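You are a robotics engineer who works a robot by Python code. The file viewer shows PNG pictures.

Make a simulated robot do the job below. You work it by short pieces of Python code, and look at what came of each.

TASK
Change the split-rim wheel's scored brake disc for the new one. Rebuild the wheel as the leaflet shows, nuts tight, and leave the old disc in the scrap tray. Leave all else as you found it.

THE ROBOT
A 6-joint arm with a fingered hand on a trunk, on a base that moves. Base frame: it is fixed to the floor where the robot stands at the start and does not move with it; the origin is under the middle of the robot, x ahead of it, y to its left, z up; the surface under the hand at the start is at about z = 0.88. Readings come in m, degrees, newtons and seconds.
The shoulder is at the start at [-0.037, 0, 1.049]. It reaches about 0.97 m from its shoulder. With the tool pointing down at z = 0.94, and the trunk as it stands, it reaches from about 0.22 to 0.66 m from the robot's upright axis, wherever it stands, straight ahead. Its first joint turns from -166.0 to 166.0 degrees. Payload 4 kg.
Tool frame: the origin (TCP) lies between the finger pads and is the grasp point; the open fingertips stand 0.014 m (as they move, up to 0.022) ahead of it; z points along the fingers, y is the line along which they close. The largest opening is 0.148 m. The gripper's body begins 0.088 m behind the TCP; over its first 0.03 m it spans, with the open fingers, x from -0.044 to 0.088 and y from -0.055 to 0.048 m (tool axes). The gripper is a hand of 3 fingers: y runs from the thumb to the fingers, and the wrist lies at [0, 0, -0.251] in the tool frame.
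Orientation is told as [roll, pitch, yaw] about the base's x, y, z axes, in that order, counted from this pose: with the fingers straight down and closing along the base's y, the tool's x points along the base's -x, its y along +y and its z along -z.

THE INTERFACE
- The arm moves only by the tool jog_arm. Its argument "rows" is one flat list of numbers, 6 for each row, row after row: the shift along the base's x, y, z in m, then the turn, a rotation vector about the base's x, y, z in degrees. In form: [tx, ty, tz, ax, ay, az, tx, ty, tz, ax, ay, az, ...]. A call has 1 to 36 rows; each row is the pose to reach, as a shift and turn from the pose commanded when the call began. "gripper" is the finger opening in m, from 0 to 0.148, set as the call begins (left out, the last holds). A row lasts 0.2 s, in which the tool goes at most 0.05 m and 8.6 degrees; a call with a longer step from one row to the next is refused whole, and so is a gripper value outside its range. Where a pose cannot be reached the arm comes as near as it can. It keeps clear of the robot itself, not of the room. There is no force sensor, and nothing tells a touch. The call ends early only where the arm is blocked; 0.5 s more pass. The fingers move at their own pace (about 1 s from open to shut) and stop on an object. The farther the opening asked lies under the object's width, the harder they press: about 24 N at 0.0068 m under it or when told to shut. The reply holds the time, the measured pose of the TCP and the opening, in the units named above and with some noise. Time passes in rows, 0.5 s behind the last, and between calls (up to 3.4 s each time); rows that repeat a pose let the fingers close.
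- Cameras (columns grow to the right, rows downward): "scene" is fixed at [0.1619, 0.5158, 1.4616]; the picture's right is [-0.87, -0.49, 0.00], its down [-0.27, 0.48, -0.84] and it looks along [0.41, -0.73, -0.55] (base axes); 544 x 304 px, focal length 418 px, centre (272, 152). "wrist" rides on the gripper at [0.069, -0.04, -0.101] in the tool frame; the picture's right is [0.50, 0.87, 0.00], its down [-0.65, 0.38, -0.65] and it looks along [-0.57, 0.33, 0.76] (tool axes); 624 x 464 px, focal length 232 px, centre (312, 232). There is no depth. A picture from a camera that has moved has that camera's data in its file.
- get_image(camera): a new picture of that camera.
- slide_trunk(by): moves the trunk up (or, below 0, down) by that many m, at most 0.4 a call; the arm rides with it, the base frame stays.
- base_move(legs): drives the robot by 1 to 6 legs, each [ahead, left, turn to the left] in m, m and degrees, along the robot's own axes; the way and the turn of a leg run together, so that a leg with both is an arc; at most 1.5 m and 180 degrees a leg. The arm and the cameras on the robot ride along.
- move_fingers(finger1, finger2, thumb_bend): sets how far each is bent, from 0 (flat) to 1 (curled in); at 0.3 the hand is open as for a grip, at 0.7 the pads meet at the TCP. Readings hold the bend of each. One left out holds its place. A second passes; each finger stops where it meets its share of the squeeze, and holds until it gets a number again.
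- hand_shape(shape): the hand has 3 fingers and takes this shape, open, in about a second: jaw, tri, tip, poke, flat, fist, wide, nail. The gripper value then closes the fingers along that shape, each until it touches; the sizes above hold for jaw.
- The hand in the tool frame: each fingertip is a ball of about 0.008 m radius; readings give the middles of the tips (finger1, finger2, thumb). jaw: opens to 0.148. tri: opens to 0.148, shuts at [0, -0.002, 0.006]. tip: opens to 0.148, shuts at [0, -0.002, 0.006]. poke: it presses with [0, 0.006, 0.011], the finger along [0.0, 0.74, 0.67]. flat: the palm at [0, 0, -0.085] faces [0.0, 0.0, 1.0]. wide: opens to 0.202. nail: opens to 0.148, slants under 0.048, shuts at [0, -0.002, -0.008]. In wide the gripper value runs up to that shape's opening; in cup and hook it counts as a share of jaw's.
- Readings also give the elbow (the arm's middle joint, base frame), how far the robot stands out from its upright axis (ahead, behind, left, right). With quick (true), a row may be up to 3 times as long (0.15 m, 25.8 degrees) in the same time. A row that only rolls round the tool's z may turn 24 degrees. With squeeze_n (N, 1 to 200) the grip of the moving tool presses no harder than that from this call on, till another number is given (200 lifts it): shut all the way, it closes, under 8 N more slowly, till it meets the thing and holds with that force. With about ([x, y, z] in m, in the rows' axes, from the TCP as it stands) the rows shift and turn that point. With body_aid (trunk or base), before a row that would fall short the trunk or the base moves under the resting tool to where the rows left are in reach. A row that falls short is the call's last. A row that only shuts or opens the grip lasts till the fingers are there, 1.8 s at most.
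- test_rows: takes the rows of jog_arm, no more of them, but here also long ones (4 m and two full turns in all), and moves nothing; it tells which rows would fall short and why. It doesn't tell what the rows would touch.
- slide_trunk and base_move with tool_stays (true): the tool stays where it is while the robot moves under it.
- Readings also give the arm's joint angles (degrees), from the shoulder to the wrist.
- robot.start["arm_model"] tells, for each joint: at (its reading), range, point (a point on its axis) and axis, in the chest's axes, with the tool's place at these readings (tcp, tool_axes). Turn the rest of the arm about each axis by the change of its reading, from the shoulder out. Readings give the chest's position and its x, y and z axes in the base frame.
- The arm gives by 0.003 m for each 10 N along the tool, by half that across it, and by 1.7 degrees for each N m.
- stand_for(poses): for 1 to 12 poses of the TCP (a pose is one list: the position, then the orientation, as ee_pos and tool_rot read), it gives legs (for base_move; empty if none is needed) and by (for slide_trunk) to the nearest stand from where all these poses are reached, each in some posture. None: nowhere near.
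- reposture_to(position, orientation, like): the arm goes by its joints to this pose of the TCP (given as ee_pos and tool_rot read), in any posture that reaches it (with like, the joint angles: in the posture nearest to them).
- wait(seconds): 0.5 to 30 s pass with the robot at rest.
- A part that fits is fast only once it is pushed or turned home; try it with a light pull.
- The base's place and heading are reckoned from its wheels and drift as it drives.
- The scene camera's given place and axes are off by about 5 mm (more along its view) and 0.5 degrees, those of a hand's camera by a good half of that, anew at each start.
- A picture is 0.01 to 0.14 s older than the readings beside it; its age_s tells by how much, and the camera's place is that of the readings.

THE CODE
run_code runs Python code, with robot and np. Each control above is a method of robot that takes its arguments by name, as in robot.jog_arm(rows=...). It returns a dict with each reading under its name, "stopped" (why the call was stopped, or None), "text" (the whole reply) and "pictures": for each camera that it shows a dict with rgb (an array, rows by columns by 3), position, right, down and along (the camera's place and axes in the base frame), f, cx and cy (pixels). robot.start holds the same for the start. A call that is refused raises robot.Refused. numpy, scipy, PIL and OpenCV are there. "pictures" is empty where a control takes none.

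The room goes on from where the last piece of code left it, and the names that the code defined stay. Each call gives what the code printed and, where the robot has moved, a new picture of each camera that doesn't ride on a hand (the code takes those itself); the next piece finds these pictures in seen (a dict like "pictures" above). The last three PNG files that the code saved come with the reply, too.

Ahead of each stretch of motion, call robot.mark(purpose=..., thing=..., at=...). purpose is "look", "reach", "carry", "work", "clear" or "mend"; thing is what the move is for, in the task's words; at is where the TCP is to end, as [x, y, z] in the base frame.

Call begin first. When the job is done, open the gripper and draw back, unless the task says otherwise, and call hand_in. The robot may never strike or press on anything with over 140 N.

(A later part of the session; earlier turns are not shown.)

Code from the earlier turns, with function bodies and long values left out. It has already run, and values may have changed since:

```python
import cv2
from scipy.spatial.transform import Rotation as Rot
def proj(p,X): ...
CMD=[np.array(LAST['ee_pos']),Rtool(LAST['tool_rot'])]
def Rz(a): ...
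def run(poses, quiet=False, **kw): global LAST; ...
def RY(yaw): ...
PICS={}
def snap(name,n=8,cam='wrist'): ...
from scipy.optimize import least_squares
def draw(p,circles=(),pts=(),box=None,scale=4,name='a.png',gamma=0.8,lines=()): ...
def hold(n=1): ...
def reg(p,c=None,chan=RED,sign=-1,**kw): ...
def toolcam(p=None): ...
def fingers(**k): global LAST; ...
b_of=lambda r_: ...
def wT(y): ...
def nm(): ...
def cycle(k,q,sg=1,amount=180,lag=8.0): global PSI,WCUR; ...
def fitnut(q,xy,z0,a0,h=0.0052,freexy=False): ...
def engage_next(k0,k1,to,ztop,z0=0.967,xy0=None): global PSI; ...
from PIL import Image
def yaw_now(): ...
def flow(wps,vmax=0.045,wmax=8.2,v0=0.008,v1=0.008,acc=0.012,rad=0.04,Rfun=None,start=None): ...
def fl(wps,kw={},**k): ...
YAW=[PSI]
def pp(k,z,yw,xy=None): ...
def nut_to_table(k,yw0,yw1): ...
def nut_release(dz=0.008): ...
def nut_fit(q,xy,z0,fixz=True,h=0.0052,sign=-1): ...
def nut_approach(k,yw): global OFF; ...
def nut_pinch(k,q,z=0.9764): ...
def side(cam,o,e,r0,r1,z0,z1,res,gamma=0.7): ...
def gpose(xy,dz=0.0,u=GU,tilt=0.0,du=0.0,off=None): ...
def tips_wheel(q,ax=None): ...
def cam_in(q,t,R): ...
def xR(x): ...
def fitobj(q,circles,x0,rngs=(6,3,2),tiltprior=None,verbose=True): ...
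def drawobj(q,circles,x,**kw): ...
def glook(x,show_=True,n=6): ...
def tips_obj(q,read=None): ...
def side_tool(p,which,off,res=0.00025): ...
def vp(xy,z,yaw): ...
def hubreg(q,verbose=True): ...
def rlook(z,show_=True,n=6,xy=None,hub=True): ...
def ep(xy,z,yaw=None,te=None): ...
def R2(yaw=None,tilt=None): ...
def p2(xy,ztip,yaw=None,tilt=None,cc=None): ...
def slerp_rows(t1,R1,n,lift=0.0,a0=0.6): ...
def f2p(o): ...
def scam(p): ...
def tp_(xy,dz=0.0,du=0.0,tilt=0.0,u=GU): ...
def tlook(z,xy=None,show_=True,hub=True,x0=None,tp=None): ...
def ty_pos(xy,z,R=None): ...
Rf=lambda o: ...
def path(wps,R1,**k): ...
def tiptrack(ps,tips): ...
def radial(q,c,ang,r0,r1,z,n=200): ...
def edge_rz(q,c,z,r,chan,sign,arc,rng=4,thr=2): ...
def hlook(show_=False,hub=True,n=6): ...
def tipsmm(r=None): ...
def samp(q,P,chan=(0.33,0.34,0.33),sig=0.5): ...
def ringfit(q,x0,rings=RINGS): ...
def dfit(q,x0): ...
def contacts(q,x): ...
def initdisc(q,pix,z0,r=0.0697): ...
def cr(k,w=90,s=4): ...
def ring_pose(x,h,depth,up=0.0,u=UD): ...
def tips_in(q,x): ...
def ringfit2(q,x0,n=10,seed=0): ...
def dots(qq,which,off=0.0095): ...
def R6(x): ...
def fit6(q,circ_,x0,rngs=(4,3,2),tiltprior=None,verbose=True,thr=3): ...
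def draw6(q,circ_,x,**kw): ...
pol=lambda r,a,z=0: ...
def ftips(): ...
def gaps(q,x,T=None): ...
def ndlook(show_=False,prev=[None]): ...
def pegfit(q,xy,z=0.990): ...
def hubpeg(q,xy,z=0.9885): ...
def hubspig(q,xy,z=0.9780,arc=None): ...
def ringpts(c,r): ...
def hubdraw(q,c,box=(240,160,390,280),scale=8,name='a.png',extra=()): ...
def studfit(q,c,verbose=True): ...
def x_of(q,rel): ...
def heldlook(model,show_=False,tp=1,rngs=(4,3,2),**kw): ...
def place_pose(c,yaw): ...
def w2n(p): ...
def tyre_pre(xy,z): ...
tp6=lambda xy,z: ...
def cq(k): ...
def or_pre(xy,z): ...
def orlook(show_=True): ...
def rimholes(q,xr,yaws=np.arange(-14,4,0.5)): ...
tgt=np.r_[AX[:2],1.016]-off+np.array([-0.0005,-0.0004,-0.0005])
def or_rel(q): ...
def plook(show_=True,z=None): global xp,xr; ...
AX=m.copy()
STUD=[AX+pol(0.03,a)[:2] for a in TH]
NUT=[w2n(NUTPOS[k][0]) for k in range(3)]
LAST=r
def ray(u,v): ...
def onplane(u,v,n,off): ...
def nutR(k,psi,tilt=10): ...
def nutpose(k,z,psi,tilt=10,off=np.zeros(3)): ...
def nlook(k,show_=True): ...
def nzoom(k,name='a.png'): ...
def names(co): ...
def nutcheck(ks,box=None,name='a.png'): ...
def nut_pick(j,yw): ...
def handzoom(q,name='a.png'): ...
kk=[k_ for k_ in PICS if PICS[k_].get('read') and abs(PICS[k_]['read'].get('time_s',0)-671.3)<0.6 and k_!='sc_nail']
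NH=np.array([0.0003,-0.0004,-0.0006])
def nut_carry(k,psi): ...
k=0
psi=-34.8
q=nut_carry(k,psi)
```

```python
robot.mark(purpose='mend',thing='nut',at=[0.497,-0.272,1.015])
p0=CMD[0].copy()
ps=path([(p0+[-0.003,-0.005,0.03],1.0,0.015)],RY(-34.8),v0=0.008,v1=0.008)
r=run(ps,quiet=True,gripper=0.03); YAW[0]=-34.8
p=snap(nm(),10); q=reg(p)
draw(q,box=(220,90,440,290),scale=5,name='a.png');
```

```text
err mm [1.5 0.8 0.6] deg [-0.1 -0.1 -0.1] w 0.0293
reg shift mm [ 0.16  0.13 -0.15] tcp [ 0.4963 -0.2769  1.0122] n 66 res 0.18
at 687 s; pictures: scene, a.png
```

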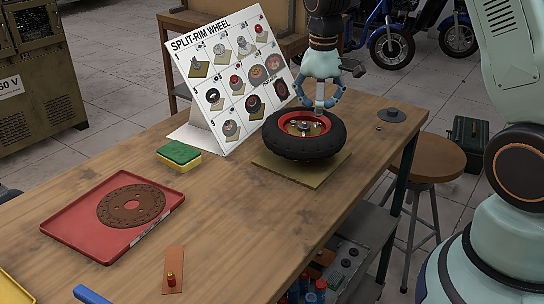

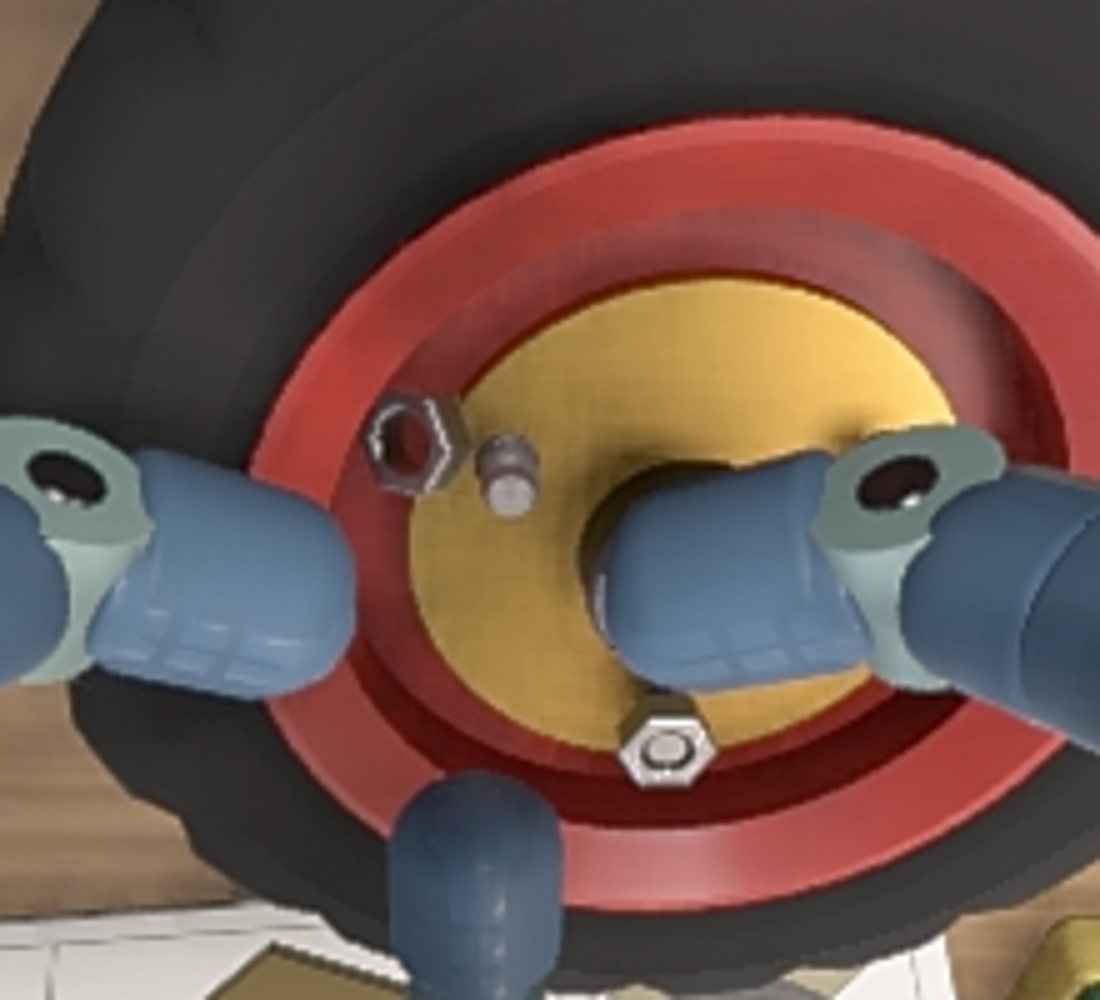

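```python
pN=snap('nut_groove1',24); qN=reg(pN)
box=(283,158,333,208); sc=20
def zoom(q,box,sc,g=0.7):
    im=cv2.resize(q['rgb'][box[1]:box[3],box[0]:box[2]],None,fx=sc,fy=sc,interpolation=cv2.INTER_CUBIC)
    return (255*(im/255.)**g).astype(np.uint8)
Image.fromarray(zoom(qN,box,sc)).save('a.png')
s=snap('sc_groove',16,'scene'); Image.fromarray(zoom(s,(275,105,335,145),18)).save('b.png')
print(qN['position'],qN['tcp'])
```

```text
reg shift mm [ 0.15  0.11 -0.13] tcp [ 0.4963 -0.2769  1.0122] n 66 res 0.17
[ 0.41819463 -0.27225292  1.11104645] [ 0.49628602 -0.2769346   1.01223762]
at 687 s; pictures: a.png, b.png
```

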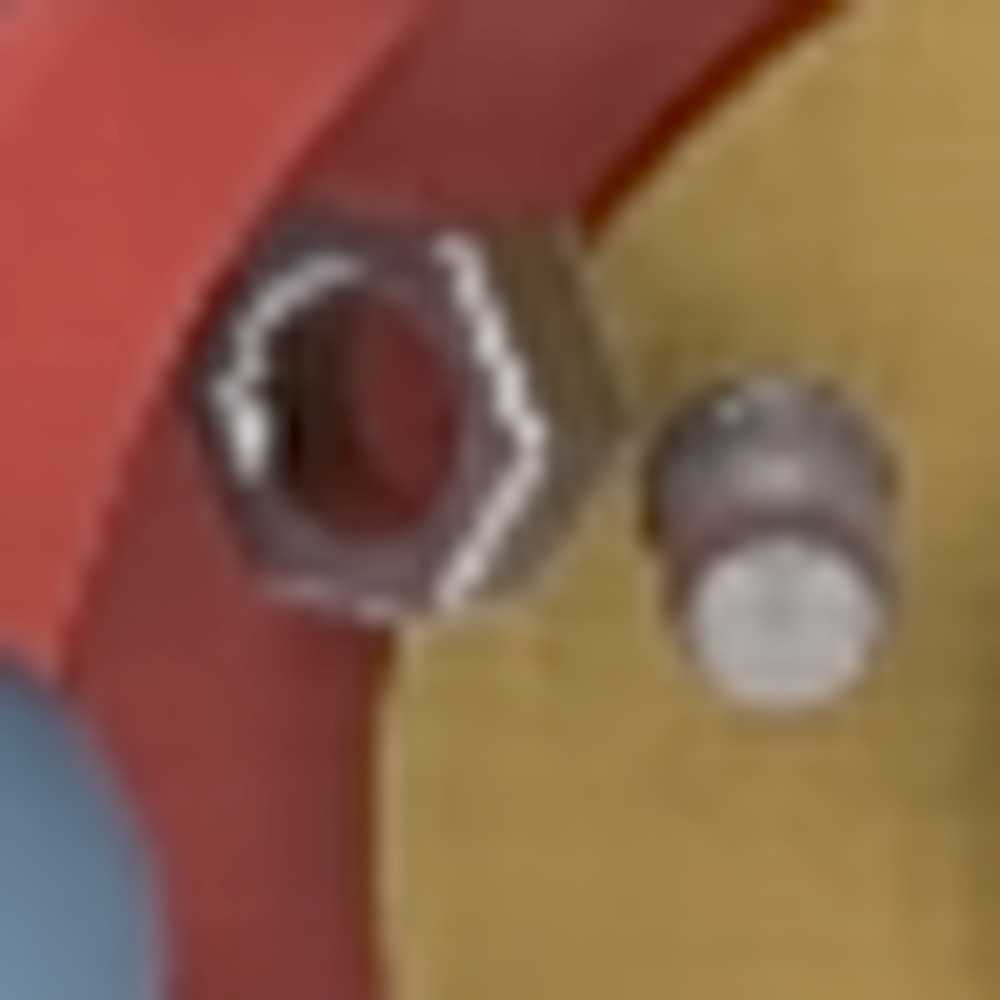

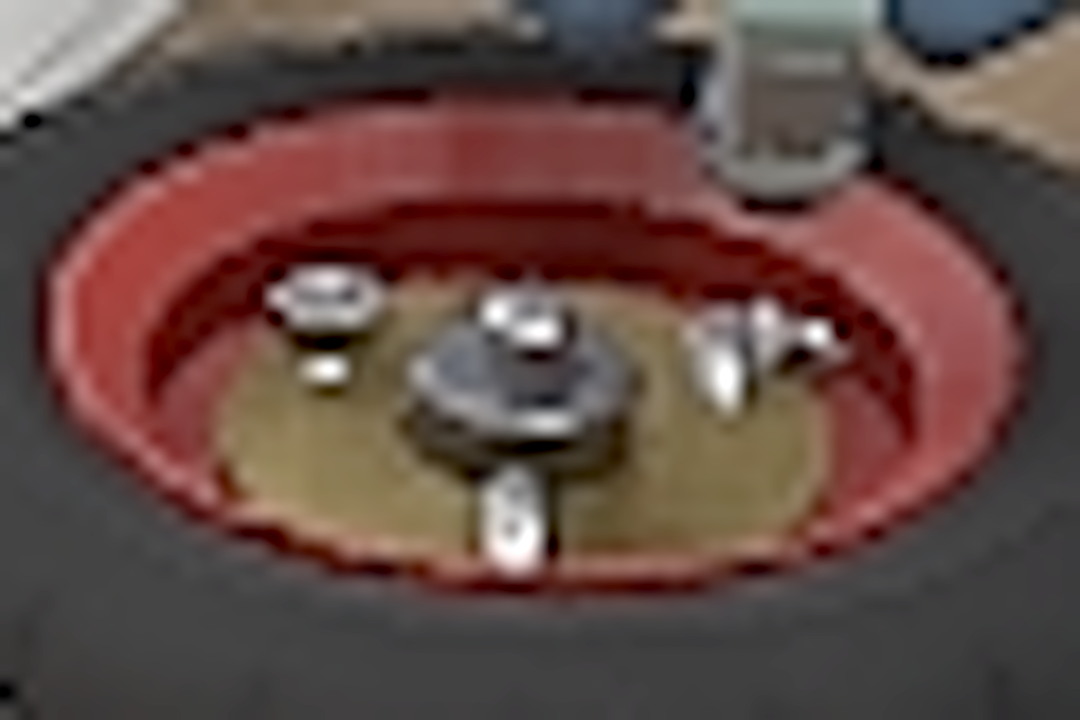

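```python
U=np.array([(458,228),(543,442),(455,615),(262,595),(187,405),(275,210),(565,218),(637,420),(545,590)])/20+box[:2]
def nutmodel(y,h=0.0058):
    Rm=Rot.from_rotvec(y[3:6],degrees=True).as_matrix(); th=np.radians(60*np.arange(6))
    ring=np.stack([np.cos(th),np.sin(th),0*th],-1)*0.0074
    return y[:3]*1e-3+np.vstack([ring+[0,0,h/2],ring-[0,0,h/2]])@Rm.T
best=[]
for sgn in (1,-1):
  for a_ in range(0,360,60):
    idx=[(sgn*i)%6 for i in range(6)]; idx=idx+[6+i for i in idx[:3]]
    y0=np.r_[489,-282,968,Rot.from_matrix(Rot.from_rotvec([25,-20,0],degrees=True).as_matrix()@Rz(a_)).as_rotvec(degrees=True)]
    def f_(y):
        Pm=nutmodel(y); n_=Rot.from_rotvec(y[3:6],degrees=True).as_matrix()[:,2]; c_=y[:3]*1e-3
        u_=(c_[:2]-AX)/np.linalg.norm(c_[:2]-AX); e_=np.r_[AX+0.04*u_,0.9674]
        return np.r_[(proj(qN,Pm[idx])-U).ravel(),((c_-e_)@n_-0.0029)*1000]
    s_=least_squares(f_,y0); best.append((s_.cost,s_.x))
best.sort(key=lambda t:t[0]); yN=best[0][1]; print(best[0][0],yN)
Pm=nutmodel(yN); n_=Rot.from_rotvec(yN[3:6],degrees=True).as_matrix()[:,2]; c_=yN[:3]*1e-3
az=np.degrees(np.arctan2(*(c_[:2]-AX)[::-1])); print('r',np.linalg.norm(c_[:2]-AX),'az',az,'z',c_[2],'tilt',np.degrees(np.arccos(n_[2])),'toward',np.degrees(np.arctan2(n_[1],n_[0])))
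Rl=Rz(az); print(np.round((Pm-np.r_[AX,0])@Rl*1000,1)); print('stud',np.round((np.r_[STUD[0]-AX,0])@Rl*1000,1))
im=zoom(qN,box,20)
for u in (proj(qN,Pm)-box[:2])*20: cv2.circle(im,tuple(np.round(u).astype(int)),4,(0,255,0),-1)
Image.fromarray(im).save('a.png')
```

```text
0.6940801847433158 [ 492.81279419 -284.45556216  968.8639081   -16.80075623  -48.91346917  142.42791365]
r 0.04266829060776732 az -120.85833907799787 z 0.9688639080988926 tilt 38.638594494706474 toward -124.06203152207388
[[ 44.5  -7.5 970.8]
 [ 49.5  -3.6 967. ]
 [ 49.5   3.7 967.3]
 [ 44.5   7.3 971.4]
 [ 39.5   3.4 975.3]
 [ 39.5  -3.9 975. ]
 [ 40.8  -7.3 966.3]
 [ 45.9  -3.4 962.5]
 [ 45.9   3.9 962.8]
 [ 40.9   7.5 966.9]
 [ 35.9   3.6 970.7]
 [ 35.8  -3.7 970.4]]
stud [29.9 -2.1  0. ]
at 687 s; pictures: a.png
```

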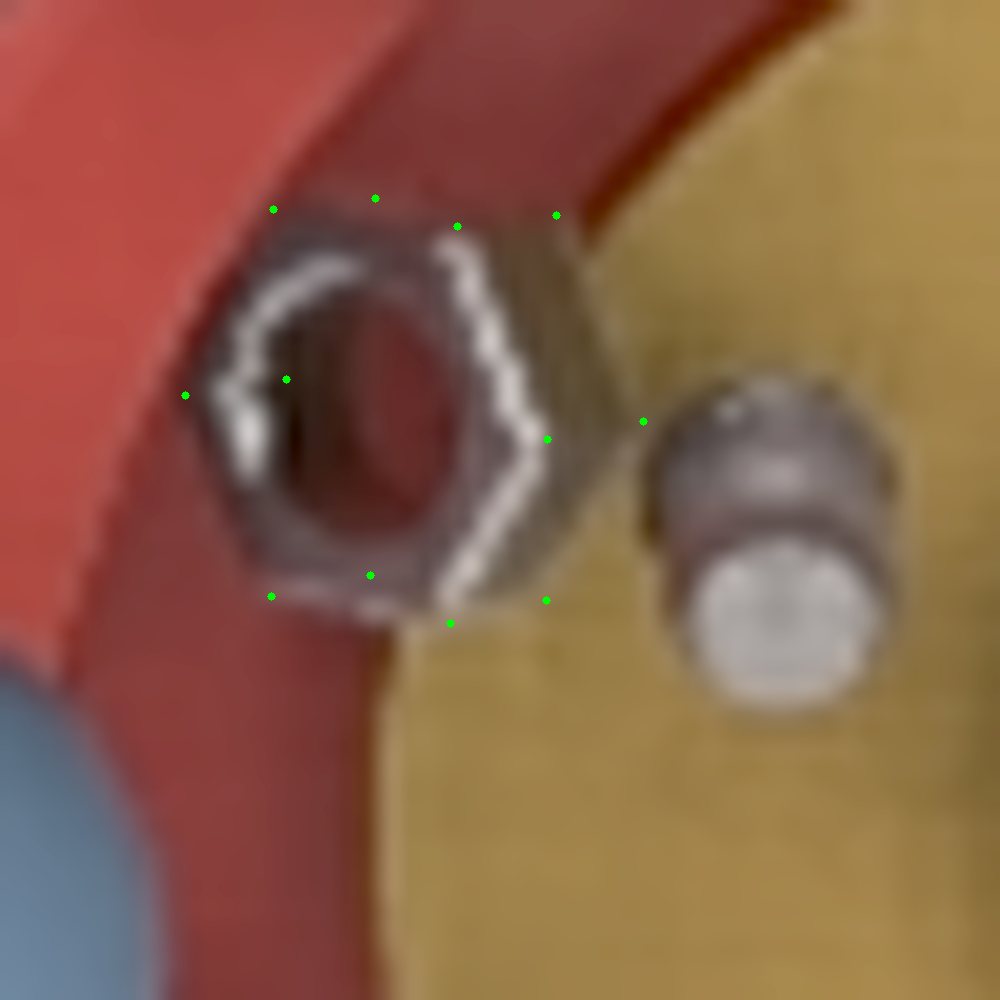

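```python
AZN=az; uN=pol(1,AZN); tN=pol(1,AZN+90)
def loc(P): 
    d=np.atleast_2d(P)-np.r_[AX,0]; return np.stack([d@uN,d@tN,d[:,2]],-1)*1000
psi=AZN-30
XH=0.0478
tgt=np.r_[AX+XH*uN[:2],0.975+0.006]
robot.mark(purpose='mend',thing='nut',at=[float(v) for v in tgt])
r=fingers(finger1=b_of(0.021),thumb_bend=b_of(0.021),finger2=0.28)
if abs(r['bend'][1]-0.28)>0.04: r=fingers(finger2=0.28)
r=fl([(np.r_[tgt[:2],1.012],psi+20),(np.r_[tgt[:2],0.997],psi)],wmax=20,kw=dict(quick=True),v0=0.02,v1=0.01,rad=0.01)
def glook(name='a.png',model=None,box=(265,165,365,265),sc=10,n=10):
    p=snap(nm(),n); q=reg(p); T_=np.array([q['tcp']+q['R']@np.array(t) for t in LAST['fingertips']])
    L_=loc(T_); print('  tips local',np.round(L_,1).tolist(),'cmd-true',np.round((CMD[0]-q['tcp'])*1000,1),'hand',np.round(loc(q['tcp'])[0],1))
    im=zoom(q,box,sc)
    if model is not None:
        for i,u in enumerate((proj(q,model)-box[:2])*sc): cv2.circle(im,tuple(np.round(u).astype(int)),3,(0,255,0) if i<6 else (0,0,255),-1)
    for u in (proj(q,T_)-box[:2])*sc: cv2.drawMarker(im,tuple(np.round(u).astype(int)),(0,255,255),cv2.MARKER_CROSS,12)
    Image.fromarray(im).save(name); return q
q=glook(model=Pm,box=(255,140,375,260),sc=8)
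```

```text
Traceback (most recent call last):
  File "code312", line 6, in <module>
    tgt=np.r_[AX+XH*uN[:2],0.975+0.006]
                 ~~^~~~~~~
TypeError: can't multiply sequence by non-int of type 'float'
at 687 s; pictures: none, as the robot has not moved
```

```python
AZN=az; uN=np.array([np.cos(np.radians(AZN)),np.sin(np.radians(AZN)),0]); tN=np.array([-uN[1],uN[0],0])
psi=AZN-30
XH=0.0478
tgt=np.r_[AX+XH*uN[:2],0.975+0.006]
robot.mark(purpose='mend',thing='nut',at=[float(v) for v in tgt])
r=fingers(finger1=b_of(0.021),thumb_bend=b_of(0.021),finger2=0.28)
if abs(r['bend'][1]-0.28)>0.04: r=fingers(finger2=0.28)
r=fl([(np.r_[tgt[:2],1.012],psi+20),(np.r_[tgt[:2],0.997],psi)],wmax=20,kw=dict(quick=True),v0=0.02,v1=0.01,rad=0.01)
def glook(name='a.png',model=None,box=(265,165,365,265),sc=10,n=10):
    p=snap(nm(),n); q=reg(p); T_=np.array([q['tcp']+q['R']@np.array(t) for t in LAST['fingertips']])
    L_=loc(T_); print('  tips local',np.round(L_,1).tolist(),'cmd-true',np.round((CMD[0]-q['tcp'])*1000,1),'hand',np.round(loc(q['tcp'])[0],1))
    im=zoom(q,box,sc)
    if model is not None:
        for i,u in enumerate((proj(q,model)-box[:2])*sc): cv2.circle(im,tuple(np.round(u).astype(int)),3,(0,255,0) if i<6 else (0,0,255),-1)
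    for u in (proj(q,T_)-box[:2])*sc: cv2.drawMarker(im,tuple(np.round(u).astype(int)),(0,255,255),cv2.MARKER_CROSS,12)
    Image.fromarray(im).save(name); return q
q=glook(model=Pm,box=(255,120,375,240),sc=8)
```

```text
fingers None [0.69, 0.59, 0.62] [[15.1, 8.7, -5.0], [-28.5, 15.8, -2.3], [0.4, -14.2, -7.3]] [0.4958, -0.2766, 1.0117]
  fingers None [0.71, 0.51, 0.64] [[10.5, 6.1, -3.2], [-38.1, 21.9, 0.9], [-0.1, -11.2, -7.1]] [0.4958, -0.2766, 1.0117]
   err mm [-1.3  0.1 -0.7] deg [ 0.   0.4 -0.2] w 0.0118
   rows 8 t 692.1 pos [0.4889, -0.2888, 0.9963] rot [-0.2, -0.3, -151.1] bend [0.67, 0.46, 0.63] q7 29.8
reg shift mm [0.83 0.15 0.5 ] tcp [ 0.4897 -0.2891  0.9969] n 49 res 0.1
  tips local [[40.6, 14.3, 995.2], [101.0, -0.5, 993.1], [40.6, -14.2, 996.3]] cmd-true [0.5 0.2 0.1] hand [ 48.2  -0.3 996.9]
at 692 s; pictures: scene, a.png
```

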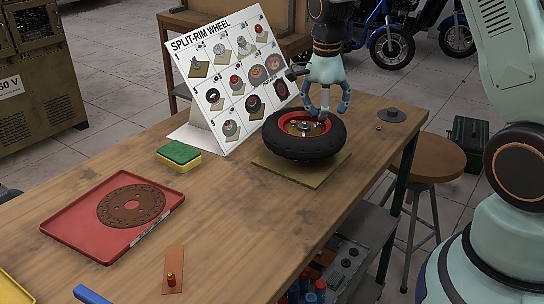

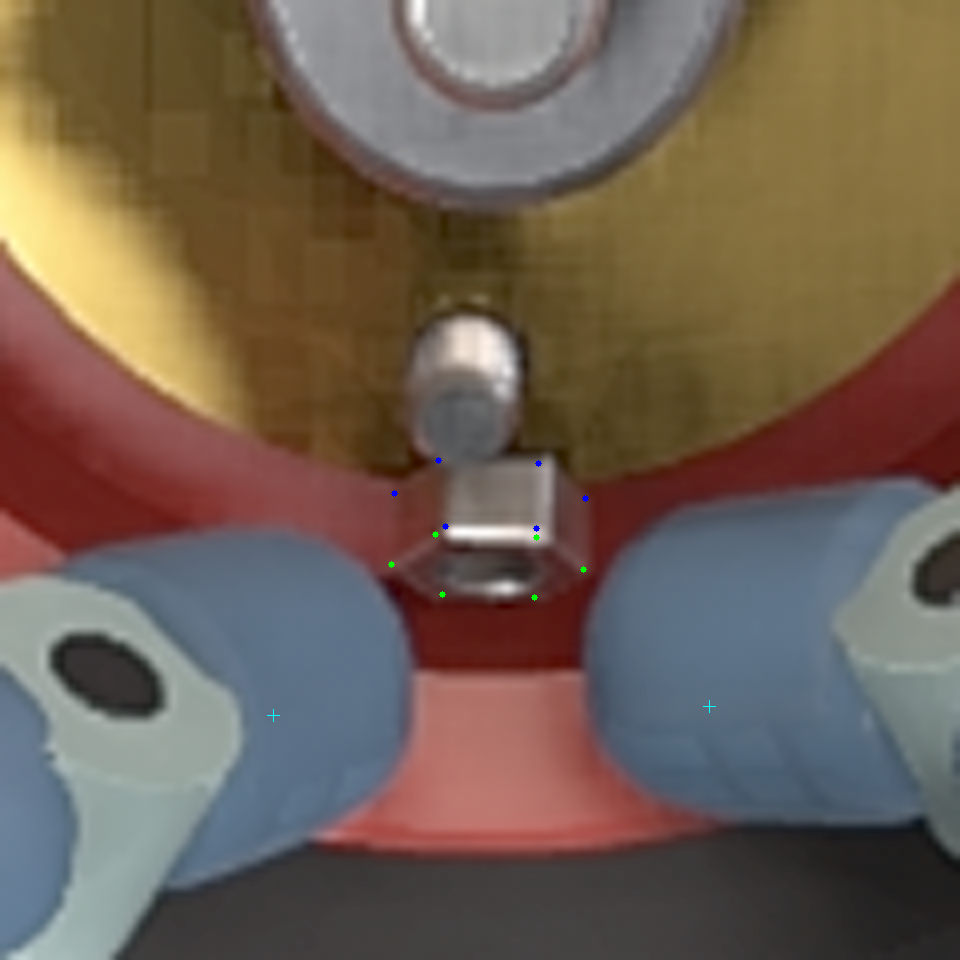

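```python
r=run([(CMD[0]+0.0009*tN+[0,0,-0.002],CMD[1])],quiet=True,squeeze_n=8); print(LAST['bend'],tipsmm())
r=fingers(finger1=b_of(0.021),thumb_bend=b_of(0.021),finger2=0.28)
q=glook(model=Pm+0.0007*tN,box=(255,120,375,240),sc=8)
```

```text
err mm [0.1 1.1 0.8] deg [-0.   0.4 -0. ] w 0.0193
[0.64, 0.44, 0.63] [[17.7, 10.0, 5.0], [-48.7, 29.1, 4.5], [0.4, -20.0, 6.4]]
  fingers None [0.63, 0.4, 0.63] [[17.9, 10.1, 6.2], [-54.9, 31.4, 6.5], [0.4, -20.0, 6.4]] [0.491, -0.2881, 0.9959]
reg shift mm [ 1.13 -0.38 -0.07] tcp [ 0.4919 -0.2895  0.9954] n 51 res 0.12
  tips local [[37.0, 19.5, 989.1], [110.7, 1.5, 989.1], [37.1, -15.3, 989.1]] cmd-true [-1.   0.2 -0.4] hand [ 47.4   1.8 995.4]
at 694 s; pictures: scene, a.png
```

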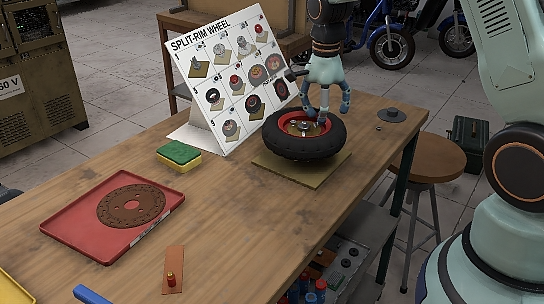

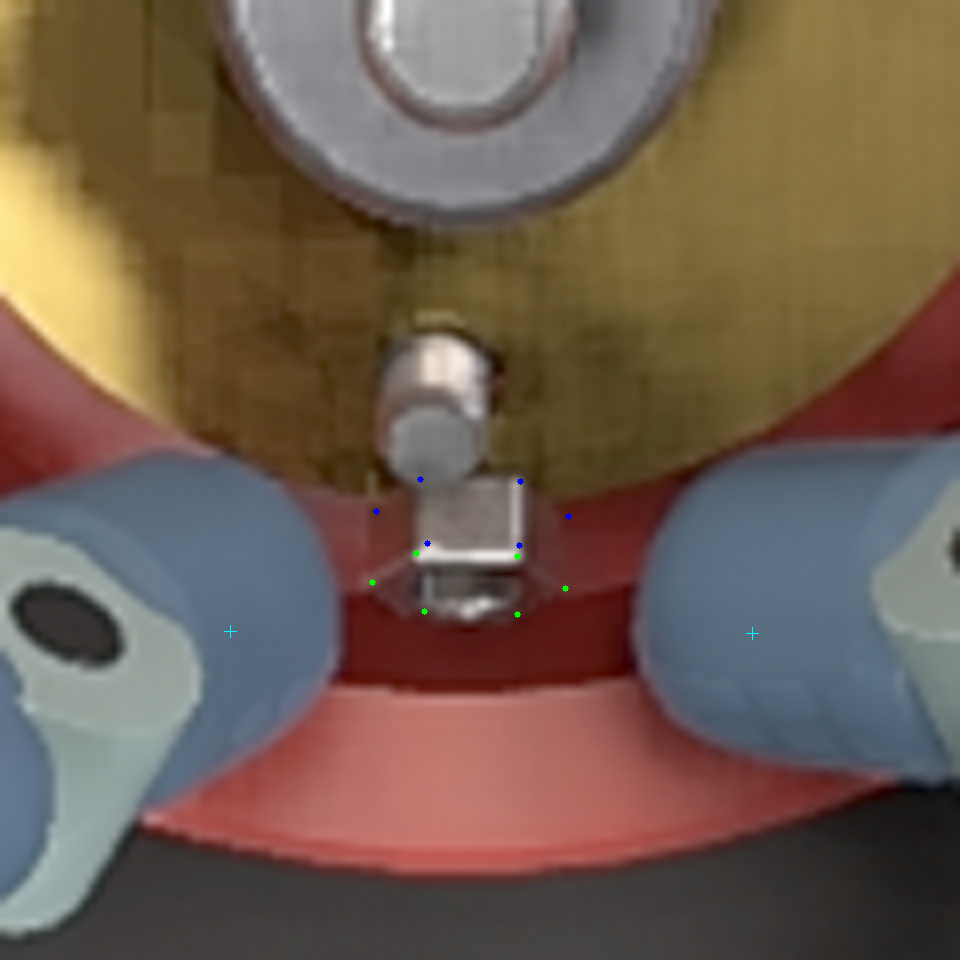

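```python
r=run([(CMD[0]-0.0009*tN+0.0005*uN+[0,0,-0.002],CMD[1])],quiet=True,squeeze_n=200); print(LAST['bend'],tipsmm())
if LAST['bend'][1]>0.31: r=fingers(finger2=0.28)
q=glook(model=Pm+0.0007*tN,box=(255,120,375,240),sc=8)
```

```text
err mm [0.5 1.3 0.3] deg [ 0.   0.4 -0. ] w 0.0209
[0.63, 0.36, 0.63] [[17.9, 10.1, 6.2], [-62.0, 36.3, 6.1], [0.4, -20.0, 6.4]]
  fingers None [0.63, 0.28, 0.63] [[17.9, 10.1, 6.2], [-73.3, 42.4, 4.0], [0.4, -20.0, 6.4]] [0.4904, -0.288, 0.9934]
reg shift mm [-0.05  0.37  0.11] tcp [ 0.4905 -0.2891  0.9934] n 52 res 0.09
  tips local [[37.4, 18.1, 987.1], [132.5, 0.5, 989.7], [37.5, -16.7, 987.1]] cmd-true [-0.6 -0.2 -0.4] hand [ 47.8   0.4 993.4]
at 696 s; pictures: scene, a.png
```

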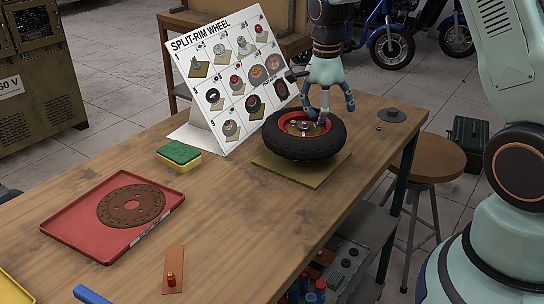

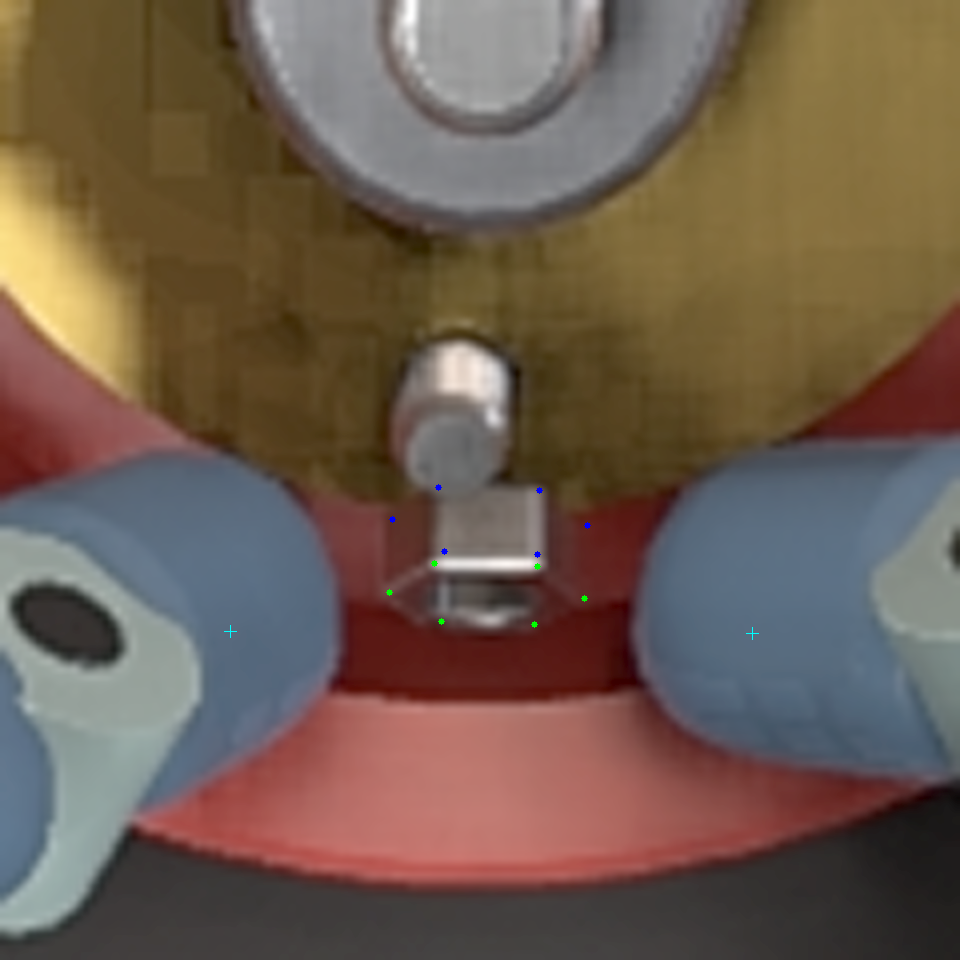

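```python
p0=CMD[0].copy(); R=CMD[1].copy()
r=run([(p0+[0,0,-0.005],R),(p0+[0,0,-0.0095],R),(p0+[0,0,-0.0125],R)],quiet=True); print(LAST['bend'],tipsmm())
q=glook(model=Pm+0.0005*tN,box=(255,140,375,260),sc=8)
```

```text
err mm [-0.  -1.8  1.3] deg [0.1 0.3 0.1] w 0.0207
[0.63, 0.27, 0.62] [[18.1, 10.0, 5.4], [-73.8, 42.6, 5.2], [-0.4, -20.9, 6.1]]
reg shift mm [1.19 0.2  0.27] tcp [ 0.4911 -0.2912  0.982 ] n 50 res 0.1
  tips local [[38.6, 19.7, 976.5], [134.5, 2.0, 976.9], [39.2, -16.3, 976.0]] cmd-true [-1.2  1.9 -1.5] hand [ 49.3   2.  982. ]
at 697 s; pictures: scene, a.png
```

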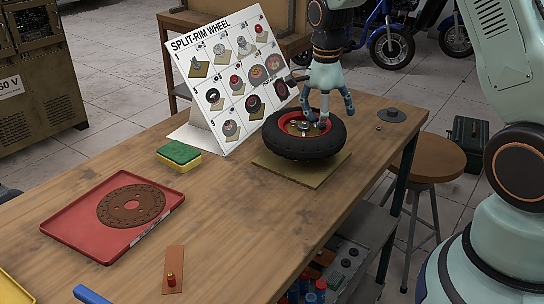

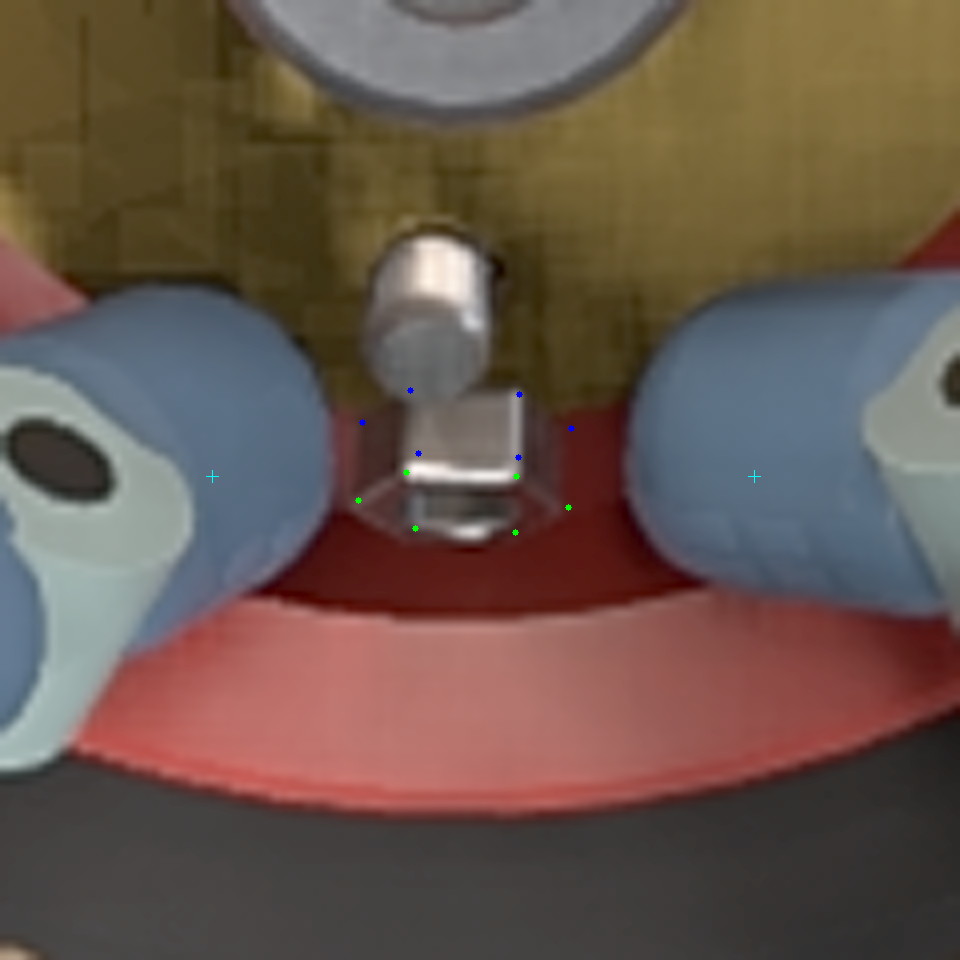

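```python
p0=CMD[0].copy(); R=CMD[1].copy()
r=run([(p0-0.0013*tN-0.0008*uN+[0,0,-0.0018],R)],quiet=True,squeeze_n=5); print(LAST['bend'],tipsmm())
q=glook(model=Pm+0.0005*tN,box=(255,140,375,260),sc=8,name='b.png')
r=fingers(finger1=0.68,thumb_bend=0.68)
q=glook(model=Pm+0.0005*tN,box=(275,160,355,240),sc=12)
```

```text
err mm [-0.1 -1.7  4.1] deg [ 0.2  0.  -0. ] w 0.0209
[0.63, 0.27, 0.63] [[17.2, 11.0, 4.5], [-73.8, 42.6, 5.2], [0.3, -19.6, 6.1]]
reg shift mm [ 0.78  0.26 -0.45] tcp [ 0.4903 -0.2895  0.982 ] n 50 res 0.11
  tips local [[38.8, 18.6, 977.5], [133.4, 0.3, 976.4], [38.1, -16.4, 975.9]] cmd-true [-1.1  1.5 -3.3] hand [ 48.2   0.4 982. ]
  fingers None [0.64, 0.27, 0.64] [[17.4, 9.4, 5.7], [-73.8, 42.6, 5.2], [0.2, -18.5, 5.8]] [0.489, -0.2892, 0.9827]
reg shift mm [ 0.66  0.29 -0.39] tcp [ 0.4901 -0.289   0.9819] n 51 res 0.12
  tips local [[37.6, 16.8, 976.2], [133.2, -0.1, 976.3], [38.5, -15.9, 976.2]] cmd-true [-0.9  1.1 -3.2] hand [ 48.   -0.  981.9]
at 699 s; pictures: scene, b.png, a.png
```

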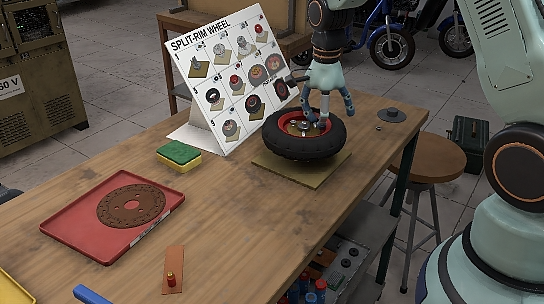

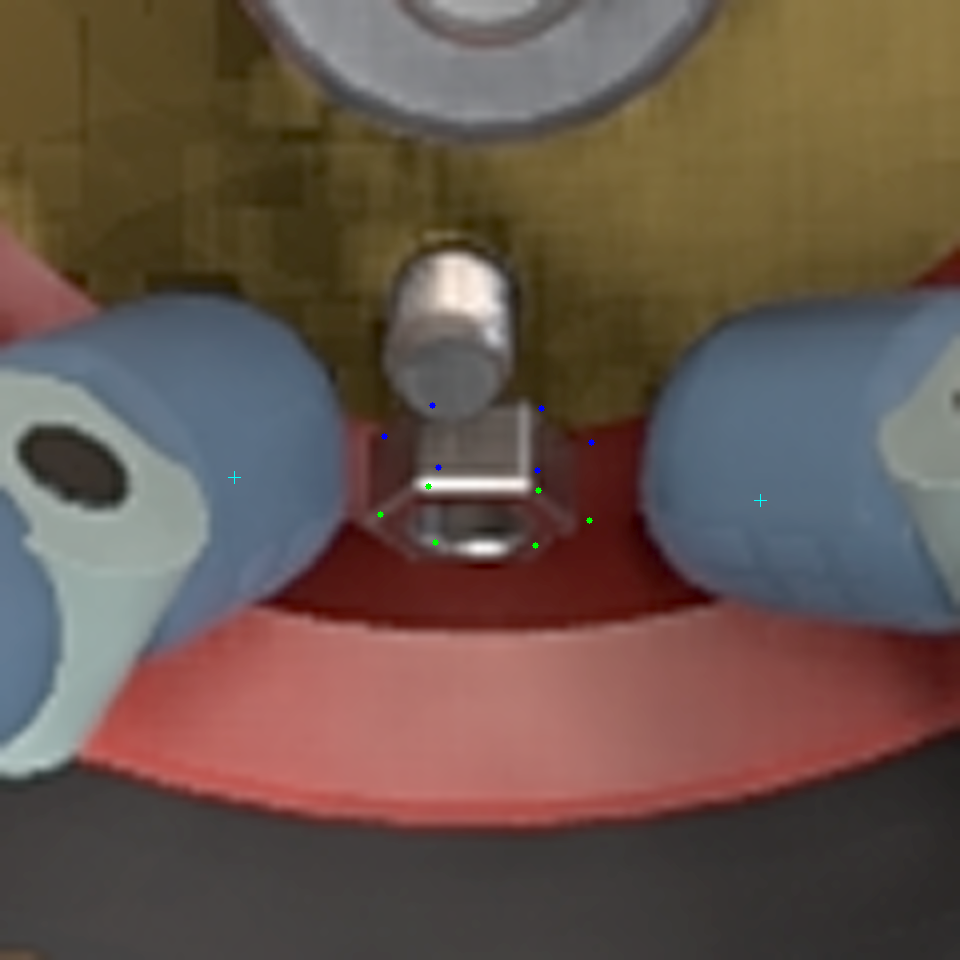

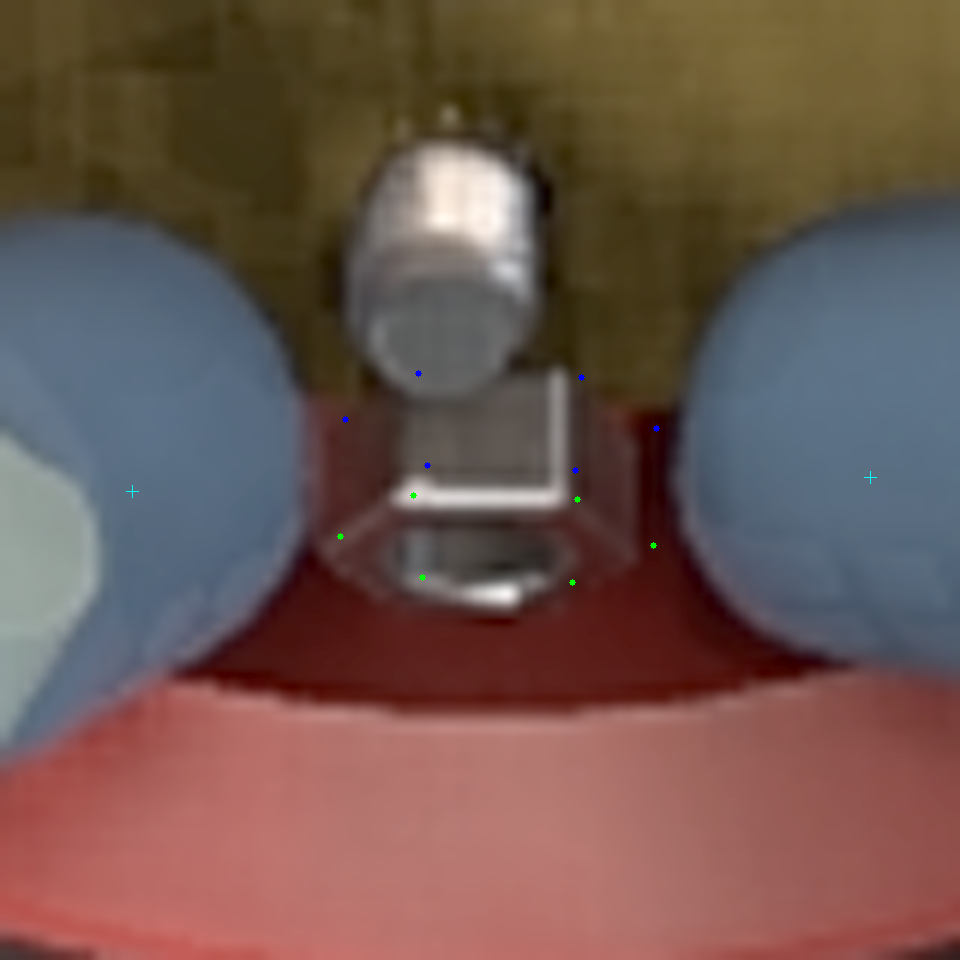

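```python
p0=CMD[0].copy(); R=CMD[1].copy()
r=run([(p0-0.0006*uN+[0,0,0.0028],R)],quiet=True); print(LAST['bend'],tipsmm())
r=fingers(finger1=0.685,thumb_bend=0.685)
q=glook(model=Pm,box=(275,160,355,240),sc=12)
```

```text
err mm [ 1.7 -1.7  1.8] deg [ 0.2  0.1 -0. ] w 0.0188
[0.64, 0.27, 0.64] [[16.8, 10.4, 5.9], [-73.8, 42.6, 5.2], [0.2, -18.5, 5.8]]
  fingers None [0.66, 0.27, 0.69] [[13.3, 7.5, 5.6], [-73.8, 42.6, 5.2], [-0.6, -10.8, 6.4]] [0.4896, -0.2892, 0.9829]
reg shift mm [ 0.66  1.3  -0.37] tcp [ 0.4898 -0.2883  0.9829] n 50 res 0.11
  tips local [[39.7, 12.5, 977.2], [132.7, -0.8, 977.5], [42.6, -10.3, 976.5]] cmd-true [-0.2  0.9 -1.4] hand [ 47.5  -0.7 982.9]
at 701 s; pictures: scene, a.png
```

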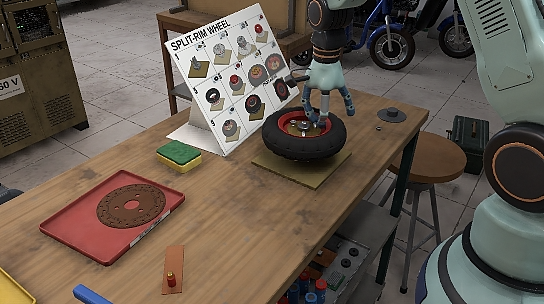

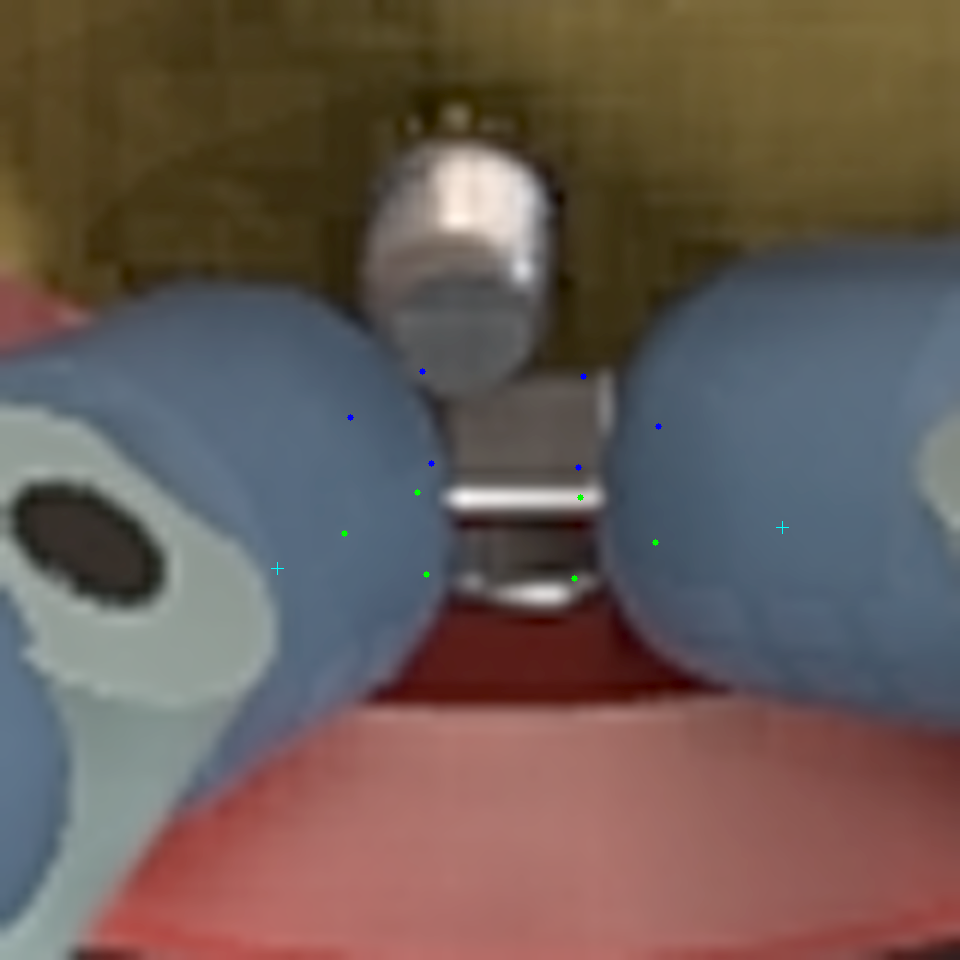

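```python
p0=CMD[0].copy(); R=CMD[1].copy()
r=run([(p0+[0,0,0.003],R),(p0+[0,0,0.006],R)],quiet=True); print(LAST['bend'],tipsmm())
q=glook(model=Pm,box=(275,160,355,240),sc=12)
```

```text
err mm [ 0.2 -0.4 -0.8] deg [ 0.2  0.1 -0. ] w 0.006
[0.68, 0.27, 0.68] [[9.9, 5.8, 6.7], [-73.8, 42.6, 5.2], [0.2, -12.1, 5.9]]
reg shift mm [ 0.02 -0.4   0.22] tcp [ 0.4899 -0.2883  0.9872] n 51 res 0.11
  tips local [[41.8, 9.4, 980.5], [132.7, -0.6, 981.9], [41.3, -10.9, 981.3]] cmd-true [-0.3  0.9  0.3] hand [ 47.5  -0.5 987.2]
at 701 s; pictures: scene, a.png
```

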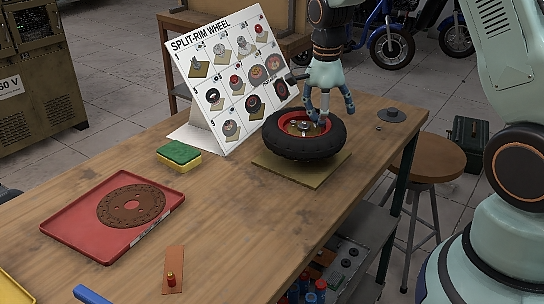

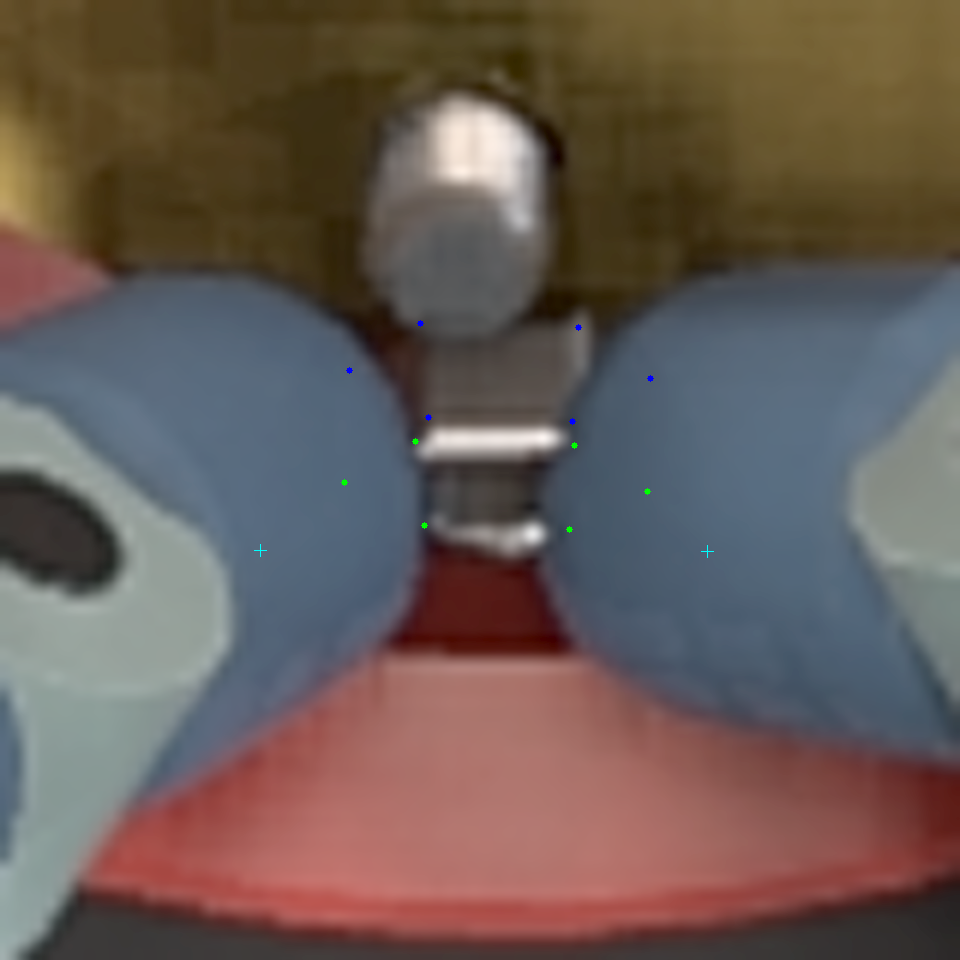

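```python
robot.mark(purpose='mend',thing='nut',at=[float(v) for v in np.r_[AX+0.0483*np.array([np.cos(np.radians(170)),np.sin(np.radians(170))]),0.9843]])
r=fingers(finger1=0.635,thumb_bend=0.635)
def dirv(a_): return np.array([np.cos(np.radians(a_)),np.sin(np.radians(a_)),0])
def gpose(phi,rh,z,off=np.zeros(3)): return np.r_[AX,z]+rh*dirv(phi)+off,RY(phi-30)
offg=np.array([-0.0003,0.0006,0.0])
ps=[gpose(AZN,0.0483,0.9855,offg),gpose(AZN-2,0.0483,0.9845,offg)]
for a_ in (6,11,17,23): ps.append(gpose(AZN-a_,0.0483,0.9845,offg))
print(LAST['bend'])
if max(LAST['bend'][0],LAST['bend'][2])<0.645:
    r=run(ps,quiet=True,squeeze_n=200); PHI=AZN-23
    uN=dirv(PHI); tN=dirv(PHI+90)
    q=glook(box=(255,140,375,260),sc=8)
```

```text
fingers None [0.65, 0.27, 0.63] [[15.5, 7.7, 6.5], [-73.8, 42.6, 5.2], [0.6, -20.1, 5.9]] [0.4898, -0.2879, 0.9867]
[0.65, 0.27, 0.63]
at 703 s; pictures: scene
```

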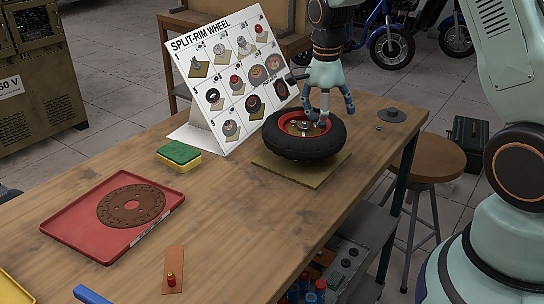

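```python
r=run(ps,quiet=True,squeeze_n=200); PHI=AZN-23
uN=dirv(PHI); tN=dirv(PHI+90); print(LAST['bend'])
q=glook(box=(255,140,375,260),sc=8)
```

```text
err mm [ 0.1 -0.5 -0.6] deg [ 0.1  0.  -0.1] w 0.0208
[0.63, 0.27, 0.63]
reg shift mm [ 0.2   0.13 -0.05] tcp [ 0.4759 -0.2769  0.9843] n 50 res 0.1
  tips local [[38.0, 19.3, 978.5], [133.7, 0.3, 979.1], [37.9, -16.5, 978.4]] cmd-true [-0.5  1.2  0.2] hand [ 48.5   0.6 984.3]
at 704 s; pictures: scene, a.png
```

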